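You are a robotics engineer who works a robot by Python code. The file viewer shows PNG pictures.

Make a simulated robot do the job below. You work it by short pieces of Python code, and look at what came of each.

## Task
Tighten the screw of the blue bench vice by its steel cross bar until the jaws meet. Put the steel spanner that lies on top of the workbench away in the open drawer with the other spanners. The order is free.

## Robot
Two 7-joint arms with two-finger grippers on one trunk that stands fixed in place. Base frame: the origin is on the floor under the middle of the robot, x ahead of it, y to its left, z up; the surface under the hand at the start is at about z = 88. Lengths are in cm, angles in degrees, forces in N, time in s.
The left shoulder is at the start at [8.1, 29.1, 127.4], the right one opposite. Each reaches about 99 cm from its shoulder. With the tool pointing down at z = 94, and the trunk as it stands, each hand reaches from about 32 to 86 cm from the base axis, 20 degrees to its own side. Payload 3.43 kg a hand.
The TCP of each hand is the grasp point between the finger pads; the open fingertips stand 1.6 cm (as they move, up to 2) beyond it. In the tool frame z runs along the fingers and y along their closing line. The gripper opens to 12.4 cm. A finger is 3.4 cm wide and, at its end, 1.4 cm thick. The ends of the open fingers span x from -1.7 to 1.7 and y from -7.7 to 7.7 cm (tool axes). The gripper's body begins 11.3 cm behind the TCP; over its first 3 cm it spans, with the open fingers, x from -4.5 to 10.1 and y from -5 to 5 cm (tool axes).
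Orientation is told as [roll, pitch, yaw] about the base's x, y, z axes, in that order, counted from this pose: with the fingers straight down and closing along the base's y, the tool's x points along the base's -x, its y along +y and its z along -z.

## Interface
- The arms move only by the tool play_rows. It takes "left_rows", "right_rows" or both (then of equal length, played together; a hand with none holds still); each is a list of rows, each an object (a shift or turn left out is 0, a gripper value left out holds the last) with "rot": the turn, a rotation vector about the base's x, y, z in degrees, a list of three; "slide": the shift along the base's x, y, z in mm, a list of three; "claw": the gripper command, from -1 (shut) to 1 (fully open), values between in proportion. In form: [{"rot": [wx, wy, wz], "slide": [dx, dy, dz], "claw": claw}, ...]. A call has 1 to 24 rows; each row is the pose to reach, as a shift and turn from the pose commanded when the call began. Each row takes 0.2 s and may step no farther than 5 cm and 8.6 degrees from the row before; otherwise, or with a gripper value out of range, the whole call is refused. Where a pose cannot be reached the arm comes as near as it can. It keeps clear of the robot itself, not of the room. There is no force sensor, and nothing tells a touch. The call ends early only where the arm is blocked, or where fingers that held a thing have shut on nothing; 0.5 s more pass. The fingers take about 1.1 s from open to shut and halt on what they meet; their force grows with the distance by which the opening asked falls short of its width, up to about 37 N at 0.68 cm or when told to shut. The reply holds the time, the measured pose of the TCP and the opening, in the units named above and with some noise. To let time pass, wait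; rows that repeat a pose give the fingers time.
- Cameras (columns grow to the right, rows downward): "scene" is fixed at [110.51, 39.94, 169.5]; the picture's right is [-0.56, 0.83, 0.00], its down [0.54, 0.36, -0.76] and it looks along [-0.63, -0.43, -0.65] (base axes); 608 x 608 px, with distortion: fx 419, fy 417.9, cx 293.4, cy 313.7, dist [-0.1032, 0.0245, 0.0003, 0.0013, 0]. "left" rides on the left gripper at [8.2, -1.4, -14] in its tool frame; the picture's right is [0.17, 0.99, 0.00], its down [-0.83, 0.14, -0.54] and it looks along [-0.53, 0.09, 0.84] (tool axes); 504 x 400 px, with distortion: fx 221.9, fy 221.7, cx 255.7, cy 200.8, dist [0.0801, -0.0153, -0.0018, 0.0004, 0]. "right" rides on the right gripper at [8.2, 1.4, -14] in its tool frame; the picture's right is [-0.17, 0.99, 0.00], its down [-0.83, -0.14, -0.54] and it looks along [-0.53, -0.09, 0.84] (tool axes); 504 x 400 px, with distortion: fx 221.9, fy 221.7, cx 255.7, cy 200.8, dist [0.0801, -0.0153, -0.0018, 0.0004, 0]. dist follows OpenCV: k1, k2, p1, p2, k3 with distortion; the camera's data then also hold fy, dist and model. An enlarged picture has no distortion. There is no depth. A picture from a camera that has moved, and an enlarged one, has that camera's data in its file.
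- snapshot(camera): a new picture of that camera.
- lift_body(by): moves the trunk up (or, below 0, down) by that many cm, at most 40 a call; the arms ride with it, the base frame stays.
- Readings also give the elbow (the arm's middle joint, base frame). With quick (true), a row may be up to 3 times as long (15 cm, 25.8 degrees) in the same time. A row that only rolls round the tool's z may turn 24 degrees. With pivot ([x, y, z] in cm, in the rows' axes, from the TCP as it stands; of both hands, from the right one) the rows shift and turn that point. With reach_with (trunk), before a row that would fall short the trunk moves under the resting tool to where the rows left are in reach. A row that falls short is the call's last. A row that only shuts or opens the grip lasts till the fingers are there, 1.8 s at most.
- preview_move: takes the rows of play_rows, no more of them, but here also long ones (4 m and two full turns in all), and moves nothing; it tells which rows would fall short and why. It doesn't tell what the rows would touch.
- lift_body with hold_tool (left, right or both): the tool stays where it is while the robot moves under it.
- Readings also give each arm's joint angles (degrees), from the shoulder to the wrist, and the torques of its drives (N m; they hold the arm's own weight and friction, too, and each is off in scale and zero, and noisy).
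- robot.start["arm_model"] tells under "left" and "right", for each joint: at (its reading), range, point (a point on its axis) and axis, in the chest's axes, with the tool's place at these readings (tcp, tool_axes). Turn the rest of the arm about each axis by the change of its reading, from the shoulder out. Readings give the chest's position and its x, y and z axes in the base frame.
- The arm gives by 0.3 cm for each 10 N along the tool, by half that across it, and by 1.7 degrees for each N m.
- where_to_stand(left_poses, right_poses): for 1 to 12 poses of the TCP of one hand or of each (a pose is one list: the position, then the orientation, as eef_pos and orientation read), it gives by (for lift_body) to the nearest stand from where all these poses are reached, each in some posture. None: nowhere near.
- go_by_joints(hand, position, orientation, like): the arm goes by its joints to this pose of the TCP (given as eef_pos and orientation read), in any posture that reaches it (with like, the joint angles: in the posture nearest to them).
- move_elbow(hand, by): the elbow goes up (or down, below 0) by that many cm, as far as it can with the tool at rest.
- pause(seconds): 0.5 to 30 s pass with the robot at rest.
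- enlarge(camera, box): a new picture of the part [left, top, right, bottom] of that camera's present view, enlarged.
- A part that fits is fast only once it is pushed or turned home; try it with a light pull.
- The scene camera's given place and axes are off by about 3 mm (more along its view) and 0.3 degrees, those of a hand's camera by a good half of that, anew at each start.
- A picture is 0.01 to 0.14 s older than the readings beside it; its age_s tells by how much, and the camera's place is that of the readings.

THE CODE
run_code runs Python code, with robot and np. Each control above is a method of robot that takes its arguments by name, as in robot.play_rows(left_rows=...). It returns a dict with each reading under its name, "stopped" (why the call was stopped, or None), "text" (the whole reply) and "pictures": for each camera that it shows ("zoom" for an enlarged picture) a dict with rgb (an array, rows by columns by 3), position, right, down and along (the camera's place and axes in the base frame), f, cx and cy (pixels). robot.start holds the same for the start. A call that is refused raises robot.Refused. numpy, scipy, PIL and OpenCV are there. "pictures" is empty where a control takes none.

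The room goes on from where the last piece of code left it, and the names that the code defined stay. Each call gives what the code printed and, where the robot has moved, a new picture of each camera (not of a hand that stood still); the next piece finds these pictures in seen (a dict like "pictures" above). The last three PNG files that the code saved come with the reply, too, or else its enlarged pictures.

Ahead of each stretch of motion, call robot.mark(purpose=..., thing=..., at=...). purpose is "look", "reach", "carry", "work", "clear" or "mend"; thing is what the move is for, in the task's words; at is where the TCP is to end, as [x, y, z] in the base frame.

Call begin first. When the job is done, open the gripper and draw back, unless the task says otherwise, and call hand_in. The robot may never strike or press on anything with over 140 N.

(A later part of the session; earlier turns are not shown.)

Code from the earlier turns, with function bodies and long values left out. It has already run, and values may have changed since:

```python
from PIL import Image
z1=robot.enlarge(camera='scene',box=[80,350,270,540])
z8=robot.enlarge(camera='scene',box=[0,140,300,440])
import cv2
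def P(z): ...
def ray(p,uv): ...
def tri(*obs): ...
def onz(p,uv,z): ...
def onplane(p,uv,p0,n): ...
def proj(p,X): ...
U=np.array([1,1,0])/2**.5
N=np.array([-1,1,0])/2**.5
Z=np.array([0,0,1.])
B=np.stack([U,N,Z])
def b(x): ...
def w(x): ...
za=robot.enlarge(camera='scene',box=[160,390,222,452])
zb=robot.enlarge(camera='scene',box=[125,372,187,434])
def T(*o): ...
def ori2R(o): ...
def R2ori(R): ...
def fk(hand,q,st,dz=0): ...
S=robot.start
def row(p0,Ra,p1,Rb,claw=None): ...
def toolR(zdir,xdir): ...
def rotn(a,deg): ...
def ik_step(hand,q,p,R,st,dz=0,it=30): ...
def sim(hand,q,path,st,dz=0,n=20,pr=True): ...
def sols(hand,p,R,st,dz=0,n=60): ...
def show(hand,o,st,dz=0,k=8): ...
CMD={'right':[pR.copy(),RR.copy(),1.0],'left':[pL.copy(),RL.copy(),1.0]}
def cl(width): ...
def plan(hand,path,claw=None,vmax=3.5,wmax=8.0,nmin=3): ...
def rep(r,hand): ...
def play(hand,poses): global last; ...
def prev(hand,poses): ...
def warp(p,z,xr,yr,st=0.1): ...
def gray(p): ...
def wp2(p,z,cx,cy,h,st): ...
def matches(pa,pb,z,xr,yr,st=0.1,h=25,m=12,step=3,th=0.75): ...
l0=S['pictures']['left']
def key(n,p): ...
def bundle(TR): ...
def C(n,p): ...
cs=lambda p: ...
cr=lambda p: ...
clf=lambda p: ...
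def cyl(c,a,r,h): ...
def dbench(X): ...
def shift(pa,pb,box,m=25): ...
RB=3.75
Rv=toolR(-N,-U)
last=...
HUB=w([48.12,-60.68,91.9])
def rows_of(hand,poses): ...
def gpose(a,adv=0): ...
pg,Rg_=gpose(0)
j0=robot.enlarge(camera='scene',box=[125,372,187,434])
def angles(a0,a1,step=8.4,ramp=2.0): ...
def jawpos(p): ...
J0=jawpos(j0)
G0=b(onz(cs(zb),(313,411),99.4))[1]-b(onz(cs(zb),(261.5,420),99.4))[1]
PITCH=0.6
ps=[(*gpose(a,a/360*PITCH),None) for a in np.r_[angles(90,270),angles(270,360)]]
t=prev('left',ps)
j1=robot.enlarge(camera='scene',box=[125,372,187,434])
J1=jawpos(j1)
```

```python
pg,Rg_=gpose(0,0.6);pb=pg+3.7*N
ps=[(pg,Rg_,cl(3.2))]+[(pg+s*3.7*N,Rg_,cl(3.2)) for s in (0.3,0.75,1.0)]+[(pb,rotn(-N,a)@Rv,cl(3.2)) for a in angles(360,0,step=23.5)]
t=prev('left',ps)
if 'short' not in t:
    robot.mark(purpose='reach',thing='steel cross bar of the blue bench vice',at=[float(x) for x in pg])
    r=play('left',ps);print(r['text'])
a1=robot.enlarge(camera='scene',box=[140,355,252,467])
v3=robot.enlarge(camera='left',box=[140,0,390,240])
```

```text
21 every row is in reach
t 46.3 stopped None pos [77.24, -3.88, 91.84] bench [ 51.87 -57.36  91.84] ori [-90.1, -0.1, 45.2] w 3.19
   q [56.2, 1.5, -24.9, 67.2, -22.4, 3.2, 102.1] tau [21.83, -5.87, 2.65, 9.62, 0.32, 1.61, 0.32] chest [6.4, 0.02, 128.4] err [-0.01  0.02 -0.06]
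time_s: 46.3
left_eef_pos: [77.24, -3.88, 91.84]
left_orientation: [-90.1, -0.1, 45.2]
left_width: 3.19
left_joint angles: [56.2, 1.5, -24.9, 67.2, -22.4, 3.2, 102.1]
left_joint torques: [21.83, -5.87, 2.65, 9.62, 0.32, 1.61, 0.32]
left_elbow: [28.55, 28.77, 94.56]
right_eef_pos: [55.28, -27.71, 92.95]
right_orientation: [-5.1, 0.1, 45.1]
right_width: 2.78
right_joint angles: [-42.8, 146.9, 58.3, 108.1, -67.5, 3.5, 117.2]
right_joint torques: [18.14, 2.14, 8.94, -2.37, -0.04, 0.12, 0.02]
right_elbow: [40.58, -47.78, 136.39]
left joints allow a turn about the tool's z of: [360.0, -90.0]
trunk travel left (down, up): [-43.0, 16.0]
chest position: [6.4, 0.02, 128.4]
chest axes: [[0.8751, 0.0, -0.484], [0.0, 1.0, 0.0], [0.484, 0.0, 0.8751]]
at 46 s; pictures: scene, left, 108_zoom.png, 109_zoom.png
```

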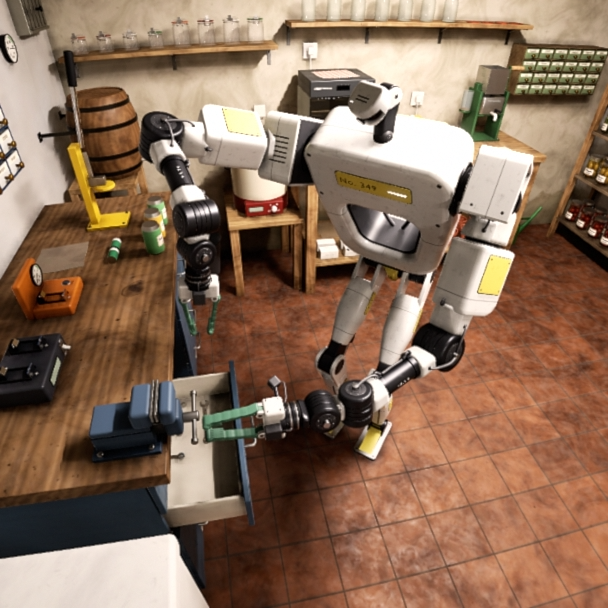

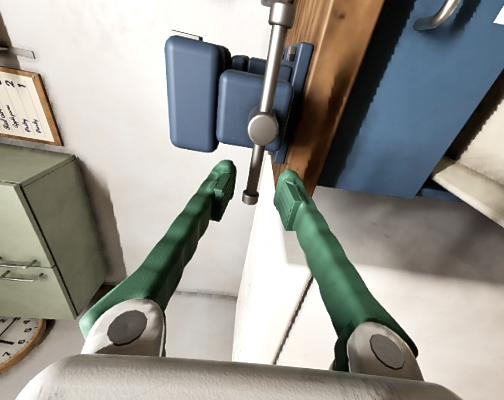

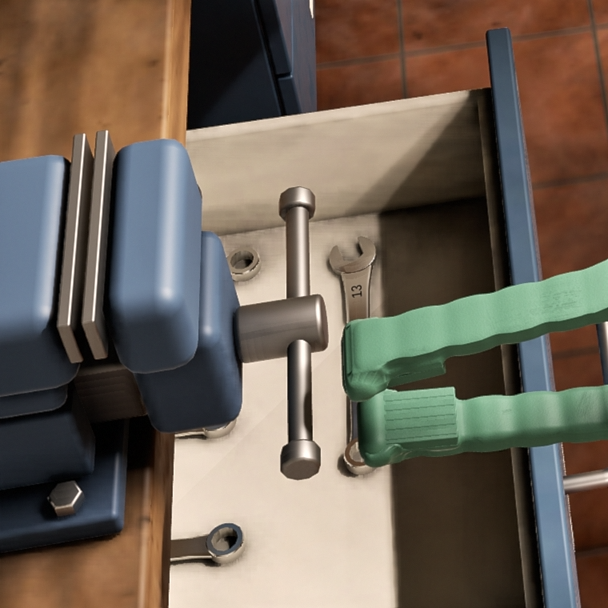

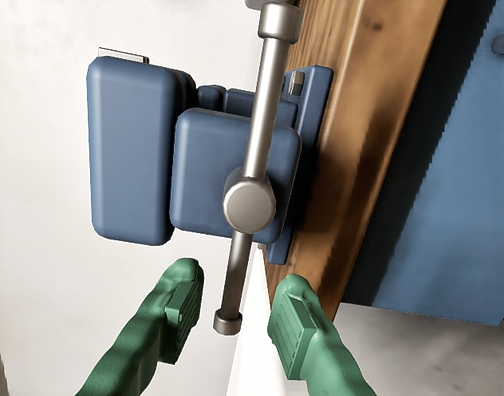

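```python
ps0=plan('left',[(pg,Rg_)],vmax=1.7);ps0.append((pg,Rg_,-1))
ps=[(*gpose(a,0.6+a/360*PITCH),None) for a in np.r_[angles(0,185),angles(185,255)]]
t=prev('left',[(pg,Rg_,None)]+[(*gpose(a,0.6+a/360*PITCH),None) for a in angles(0,310)])
if 'short' not in t:
    r=play('left',ps0)
    if not r['stopped'] and 0.15<r['left_width']<0.8:
        robot.mark(purpose='work',thing='steel cross bar of the blue bench vice',at=[float(x) for x in gpose(285,1.08)[0]])
        n1=len(angles(0,185))
        r=play('left',ps[:n1])
        if not r['stopped']: r=play('left',ps[n1:])
def toolang(r):
    x=ori2R(r['left_orientation'])[:,0];return np.degrees(np.arctan2(-x@Z,-x@U))%360
print('tool angle',toolang(r))
def fixedpos(p):
    g=gray(p);out=[]
    for y in range(150,390,20):
        x0=int(289-(y-81)*28/339);s=g[y,x0-7:x0+8];ww=np.maximum(s-s.max()*0.85,0);xm=x0-7+(ww@np.arange(15))/ww.sum()
        out.append(b(onz(cs(p),(xm,y),99.4))[1])
    return np.median(out)
j1=robot.enlarge(camera='scene',box=[125,372,187,434]);J1=jawpos(j1);print(J1,'moved',J0[0]-J1[0],'edge to edge',J1[0]-fixedpos(zb))
```

```text
39 every row is in reach
t 48.4 stopped None pos [79.9, -6.57, 91.95] bench [ 51.85 -61.14  91.95] ori [-90.2, 0.0, 45.1] w 0.32
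   q [61.7, -2.3, -25.7, 57.4, -21.3, 6.2, 100.3] tau [21.1, -6.41, 1.8, 8.71, -0.06, 1.2, 0.33] chest [6.4, 0.02, 128.4] err [ 0.03 -0.06  0.05]
t 53.6 stopped None pos [74.76, -12.24, 91.98] bench [ 44.21 -61.52  91.98] ori [90.4, 2.9, -135.3] w 0.44
   q [79.9, 9.0, -90.1, 64.5, 26.7, -2.8, -34.3] tau [20.08, -1.47, 5.16, 0.56, 0.6, -0.42, -0.86] chest [6.39, -0.02, 128.38] err [-0.03 -0.22  0.41]
t 57.5 stopped stopped in row 10 (left hand): the arm was blocked; the commanded pose is now the measured one pos [73.58, -14.78, 90.52] bench [ 41.58 -62.48  90.52] ori [98.3, 72.4, -131.0] w 0.0
   q [87.6, 2.8, -114.2, 54.2, 41.9, -4.8, -84.4] tau [28.23, 13.75, 11.17, -9.72, 3.33, -5.16, 0.42] chest [6.23, -0.15, 128.38] err [-3.25 -4.63  2.24]
time_s: 57.5
left_eef_pos: [73.58, -14.78, 90.52]
left_orientation: [98.3, 72.4, -131.0]
left_width: 0.0
left_joint angles: [87.6, 2.8, -114.2, 54.2, 41.9, -4.8, -84.4]
left_joint torques: [28.23, 13.75, 11.17, -9.72, 3.33, -5.16, 0.42]
left_elbow: [40.54, 27.78, 106.33]
right_eef_pos: [55.04, -27.83, 93.04]
right_orientation: [-5.1, -0.1, 45.1]
right_width: 2.78
right_joint angles: [-42.6, 146.9, 58.4, 108.2, -67.5, 3.6, 117.2]
right_joint torques: [17.58, 2.92, 8.74, -2.63, -0.07, 0.1, 0.08]
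right_elbow: [40.52, -47.95, 136.31]
left joints allow a turn about the tool's z of: [110.0, -320.0]
trunk travel left (down, up): [-43.0, 16.1]
chest position: [6.23, -0.15, 128.38]
chest axes: [[0.8754, 0.0008, -0.4834], [0.0, 1.0, 0.0017], [0.4834, -0.0015, 0.8754]]
stopped in row 10 (left hand): the arm was blocked; the commanded pose is now the measured one
tool angle 252.44023517948267
(np.float64(-68.23578400180332), np.float64(0.0016653662029542386)) moved 0.9120075646085866 edge to edge 0.6076439385490033
at 58 s; pictures: scene, left, 115_zoom.png
```

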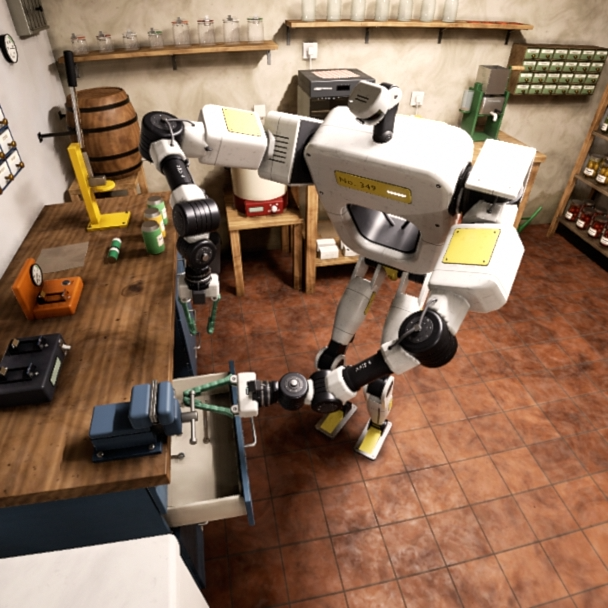

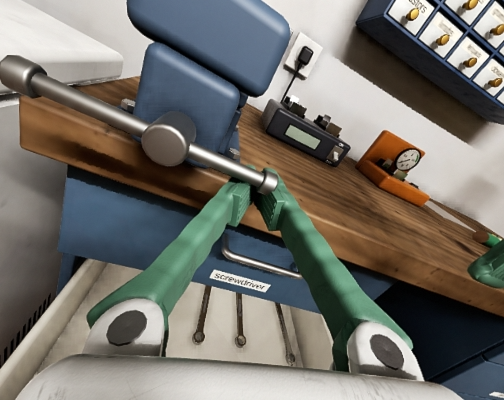

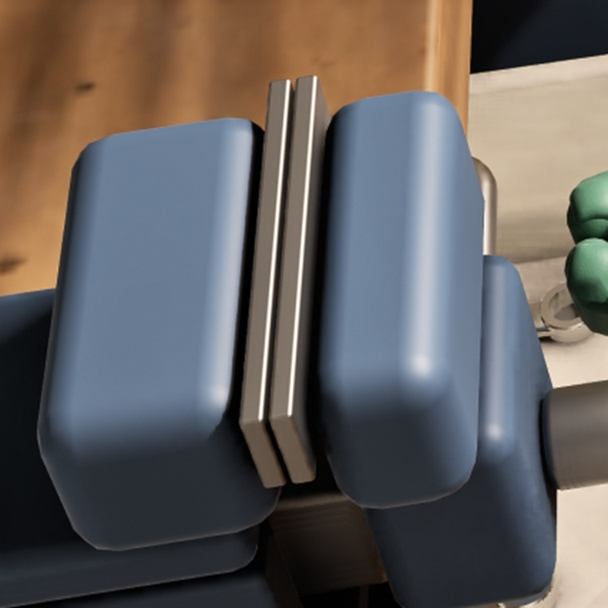

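```python
m1=robot.enlarge(camera='scene',box=[140,376,170,426])
m2=robot.enlarge(camera='scene',box=[160,365,240,445])
m3=robot.enlarge(camera='left',box=[120,80,330,250])
print({k:v for k,v in m3.items() if k not in('pictures',)})
pl=P(m3);Mc=np.stack([pl['right'],pl['down'],pl['along']],1)
Mt=ori2R(S['left_orientation']).T@np.stack([l0['right'],l0['down'],l0['along']],1)
Rn=Mc@Mt.T;pn=pl['position']-Rn@[8.2,-1.4,-14];print(b(pn),R2ori(Rn),B@Rn)
```

```text
{'stopped': None, 'text': '2.37 times; it has an f, cx and cy of its own', '2.37 times; it has an f, cx and cy of its own': ''}
[ 41.49 -62.19  90.46] [  98.03   72.37 -131.18] [[ 0.3  -0.95 -0.07]
 [ 0.02  0.08 -1.  ]
 [ 0.95  0.3   0.04]]
at 58 s; pictures: 117_zoom.png, 118_zoom.png, 119_zoom.png
```

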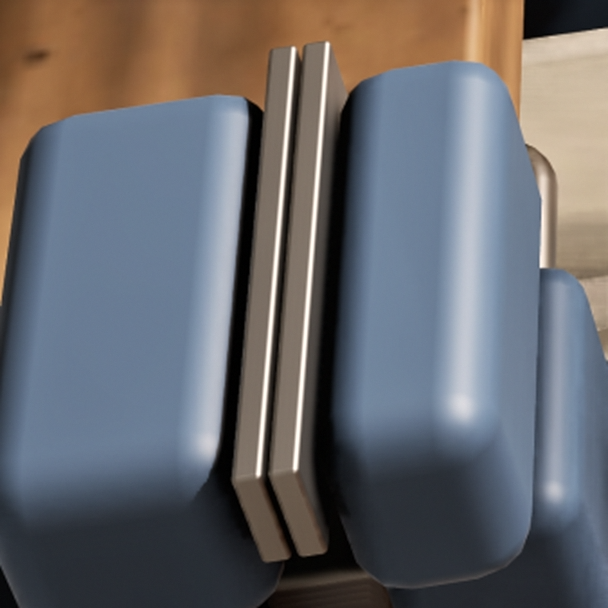

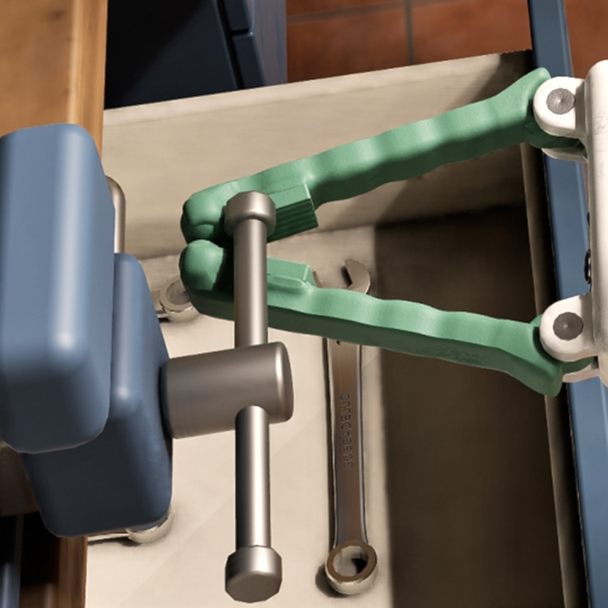

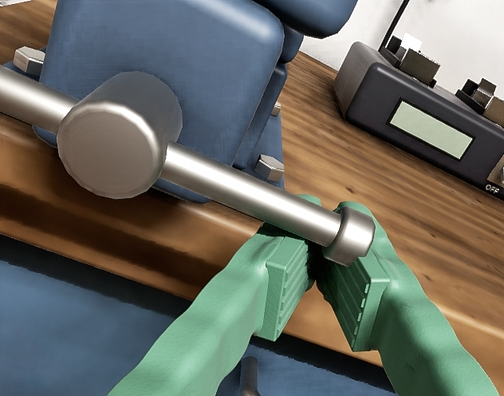

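```python
def barang(p,uvA,uvB,adv):
    a=b(onplane(clf(p),uvA,HUB-adv*N,N));c=b(onplane(clf(p),uvB,HUB-adv*N,N));return a,c,np.degrees(np.arctan2(a[2]-c[2],a[0]-c[0]))
print(barang(m3,(0,86),(335,229),0.9))
print(barang(seen['left'],(21,76),(268,182),0.9))
print('scene knobs',b(onplane(cs(m2),(253,573),HUB-0.9*N,N)),b(onz(cs(m2),(253,573),91.9)),b(onz(cs(m2),(250,214),91.9)),'at start',b(onz(cs(za),(367,488),91.9)),b(onz(cs(za),(358.5,31),91.9)))
ns=np.arange(-69.5,-68.0,0.04);g=gray(m1)
prof=np.mean([[g[int(round(v)),int(round(u_))] for u_,v in proj(cs(m1),[w([uu,n_,99.4]) for n_ in ns])] for uu in np.arange(44,51,0.2)],0)
print([(round(float(n_),2),int(x)) for n_,x in zip(ns,prof)])
Image.fromarray(P(m1)['rgb'][430:590,200:360]).resize((800,800),Image.BICUBIC).save('slit.png')
```

```text
(array([ 50.72, -61.58,  91.85]), array([ 41.79, -61.58,  91.86]), np.float64(-0.09008704787319473))
(array([ 54.59, -61.58,  91.78]), array([ 41.3 , -61.58,  91.89]), np.float64(-0.4548851686952122))
scene knobs [ 54.78 -61.58  92.06] [ 54.67 -61.6   91.9 ] [ 41.61 -61.58  91.9 ] at start [ 54.67 -60.7   91.9 ] [ 41.65 -60.69  91.9 ]
[(-69.5, 32), (-69.46, 5), (-69.42, 1), (-69.38, 1), (-69.34, 0), (-69.3, 6), (-69.26, 63), (-69.22, 86), (-69.18, 110), (-69.14, 112), (-69.1, 112), (-69.06, 113), (-69.02, 113), (-68.98, 113), (-68.94, 113), (-68.9, 118), (-68.86, 219), (-68.82, 245), (-68.78, 115), (-68.74, 37), (-68.7, 15), (-68.66, 46), (-68.62, 81), (-68.58, 111), (-68.54, 116), (-68.5, 117), (-68.46, 118), (-68.42, 118), (-68.38, 117), (-68.34, 118), (-68.3, 117), (-68.26, 199), (-68.22, 253), (-68.18, 155), (-68.14, 75), (-68.1, 77), (-68.06, 74), (-68.02, 64)]
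at 58 s; pictures: slit.png
```

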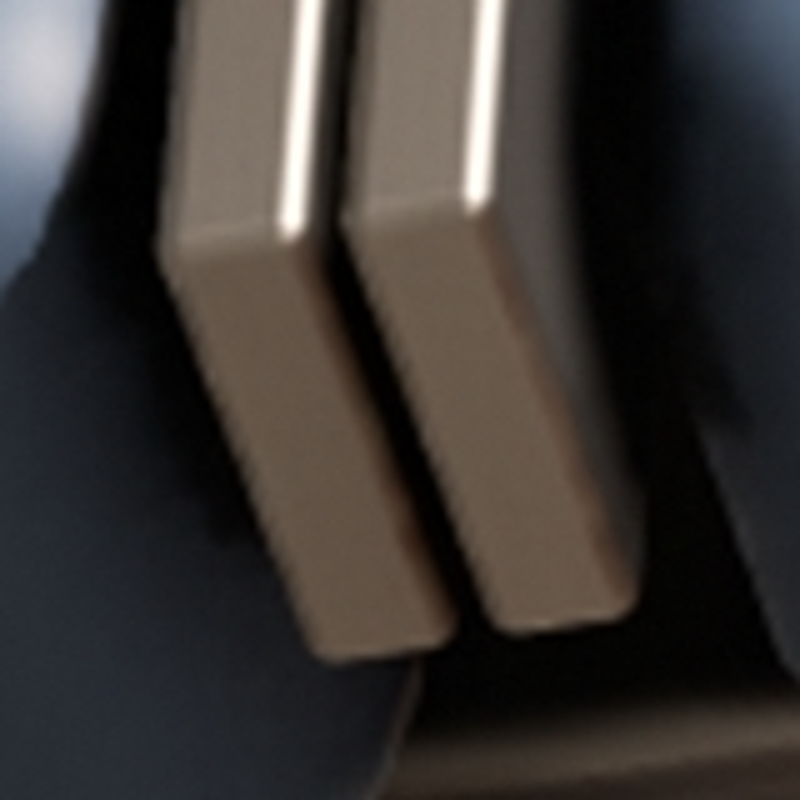

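```python
CMD['left'][0]=np.array(last['left_eef_pos']);CMD['left'][1]=ori2R(last['left_orientation'])
p0,Rc=CMD['left'][0].copy(),CMD['left'][1].copy()
offs=[((-0.15,0.0,-0.6),-1),((-0.3,0.2,-1.5),-1),((-0.3,1.0,-2.2),-1),((0,2.8,-2.4),-1),((0.6,5.2,-2.3),-0.8),((1.8,8,-1.8),-0.4),((3.2,10.8,-1.1),0),((4.6,13.2,-0.5),0.4),((5.6,15,-0.1),0.8),((6,15.8,0),1)]
ps=[(p0+w(o),Rc,c) for o,c in offs]
t=prev('left',ps)
if 'short' not in t:
    robot.mark(purpose='clear',thing='steel cross bar of the blue bench vice',at=[float(x) for x in ps[-1][0]])
    r=play('left',ps)
j2=robot.enlarge(camera='scene',box=[125,372,187,434]);J2=jawpos(j2);print('moved',J0[0]-J2[0],'edge to edge',J2[0]-fixedpos(zb),'fixed jaw shift',shift(zb,j2,[35,110,230,550]))
k2=robot.enlarge(camera='scene',box=[80,350,270,540]);print('drawer',shift(z1,k2,[505,430,560,550]))
k3=robot.enlarge(camera='scene',box=[0,140,300,440])
for nm,bx in dict(tester=[35,240,180,365],charger=[26,395,160,535],cans=[300,170,350,240],cells=[230,205,265,257]).items():print(nm,shift(z8,k3,bx))
```

```text
10 every row is in reach
t 60.1 stopped None pos [67.53, 1.74, 90.51] bench [ 48.98 -46.52  90.51] ori [97.4, 72.0, -130.7] w 12.4
   q [90.3, 26.8, -120.9, 83.0, 51.4, -5.9, -92.9] tau [21.9, -0.71, 8.63, 2.09, 2.46, 0.77, 0.22] chest [6.43, -0.09, 128.32] err [ 0.88  1.11 -0.01]
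moved 0.9121621444867429 edge to edge 0.607489358670847 fixed jaw shift (np.int64(0), np.int64(0), np.float32(0.9913306))
drawer (np.int64(8), np.int64(-1), np.float32(0.64509356))
tester (np.int64(0), np.int64(0), np.float32(0.90527475))
charger (np.int64(0), np.int64(0), np.float32(0.97691774))
cans (np.int64(0), np.int64(0), np.float32(0.9284043))
cells (np.int64(0), np.int64(0), np.float32(0.98742926))
at 60 s; pictures: scene, left, 122_zoom.png, 123_zoom.png, 124_zoom.png
```

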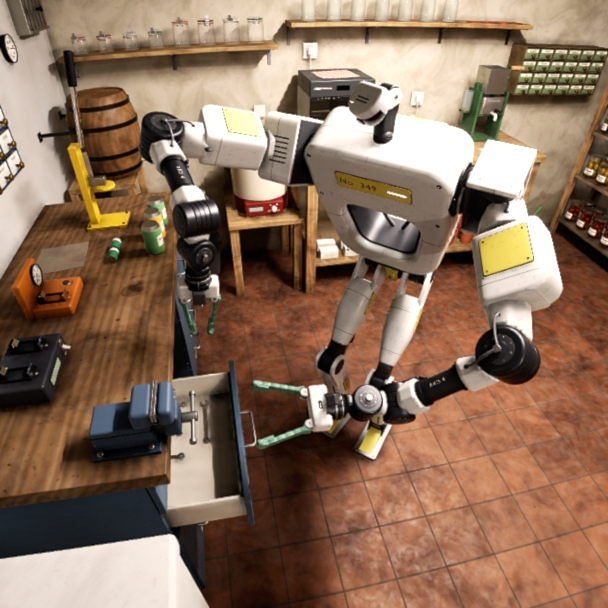

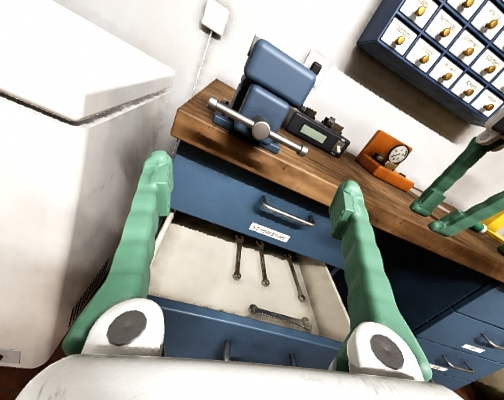

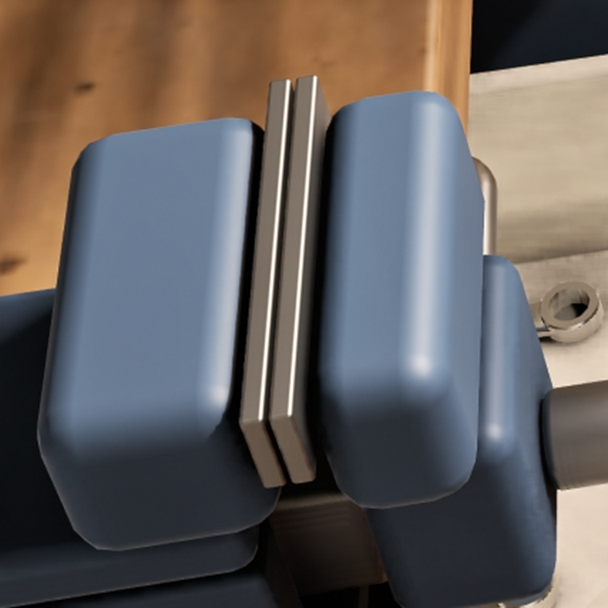

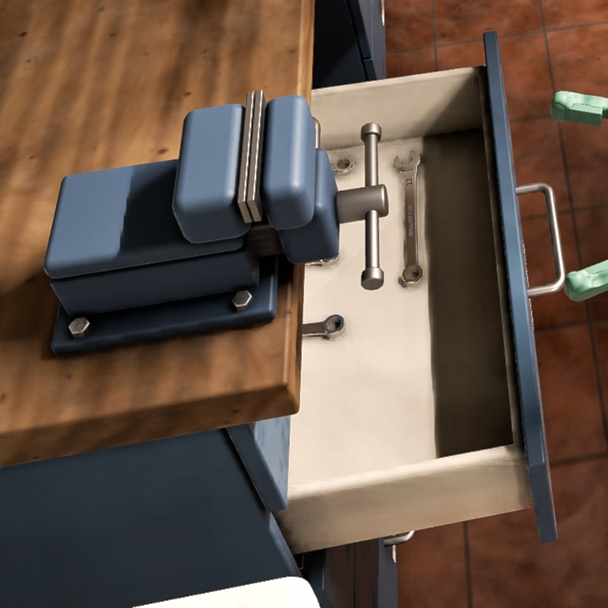

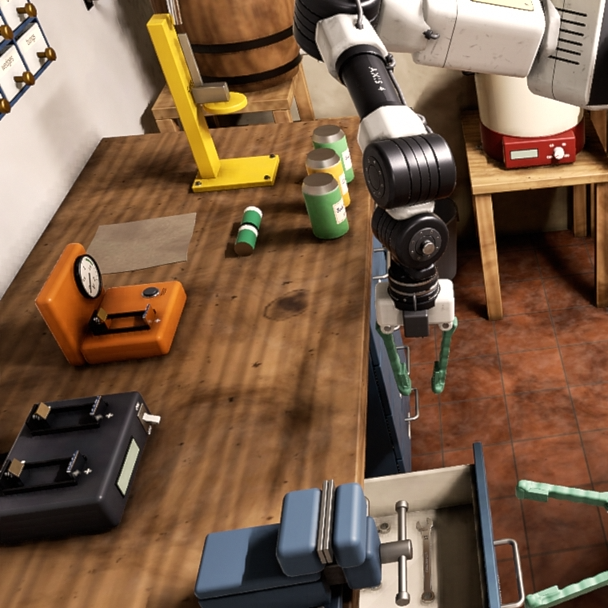

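Request:
hand_in()

```text
Handed in.
```

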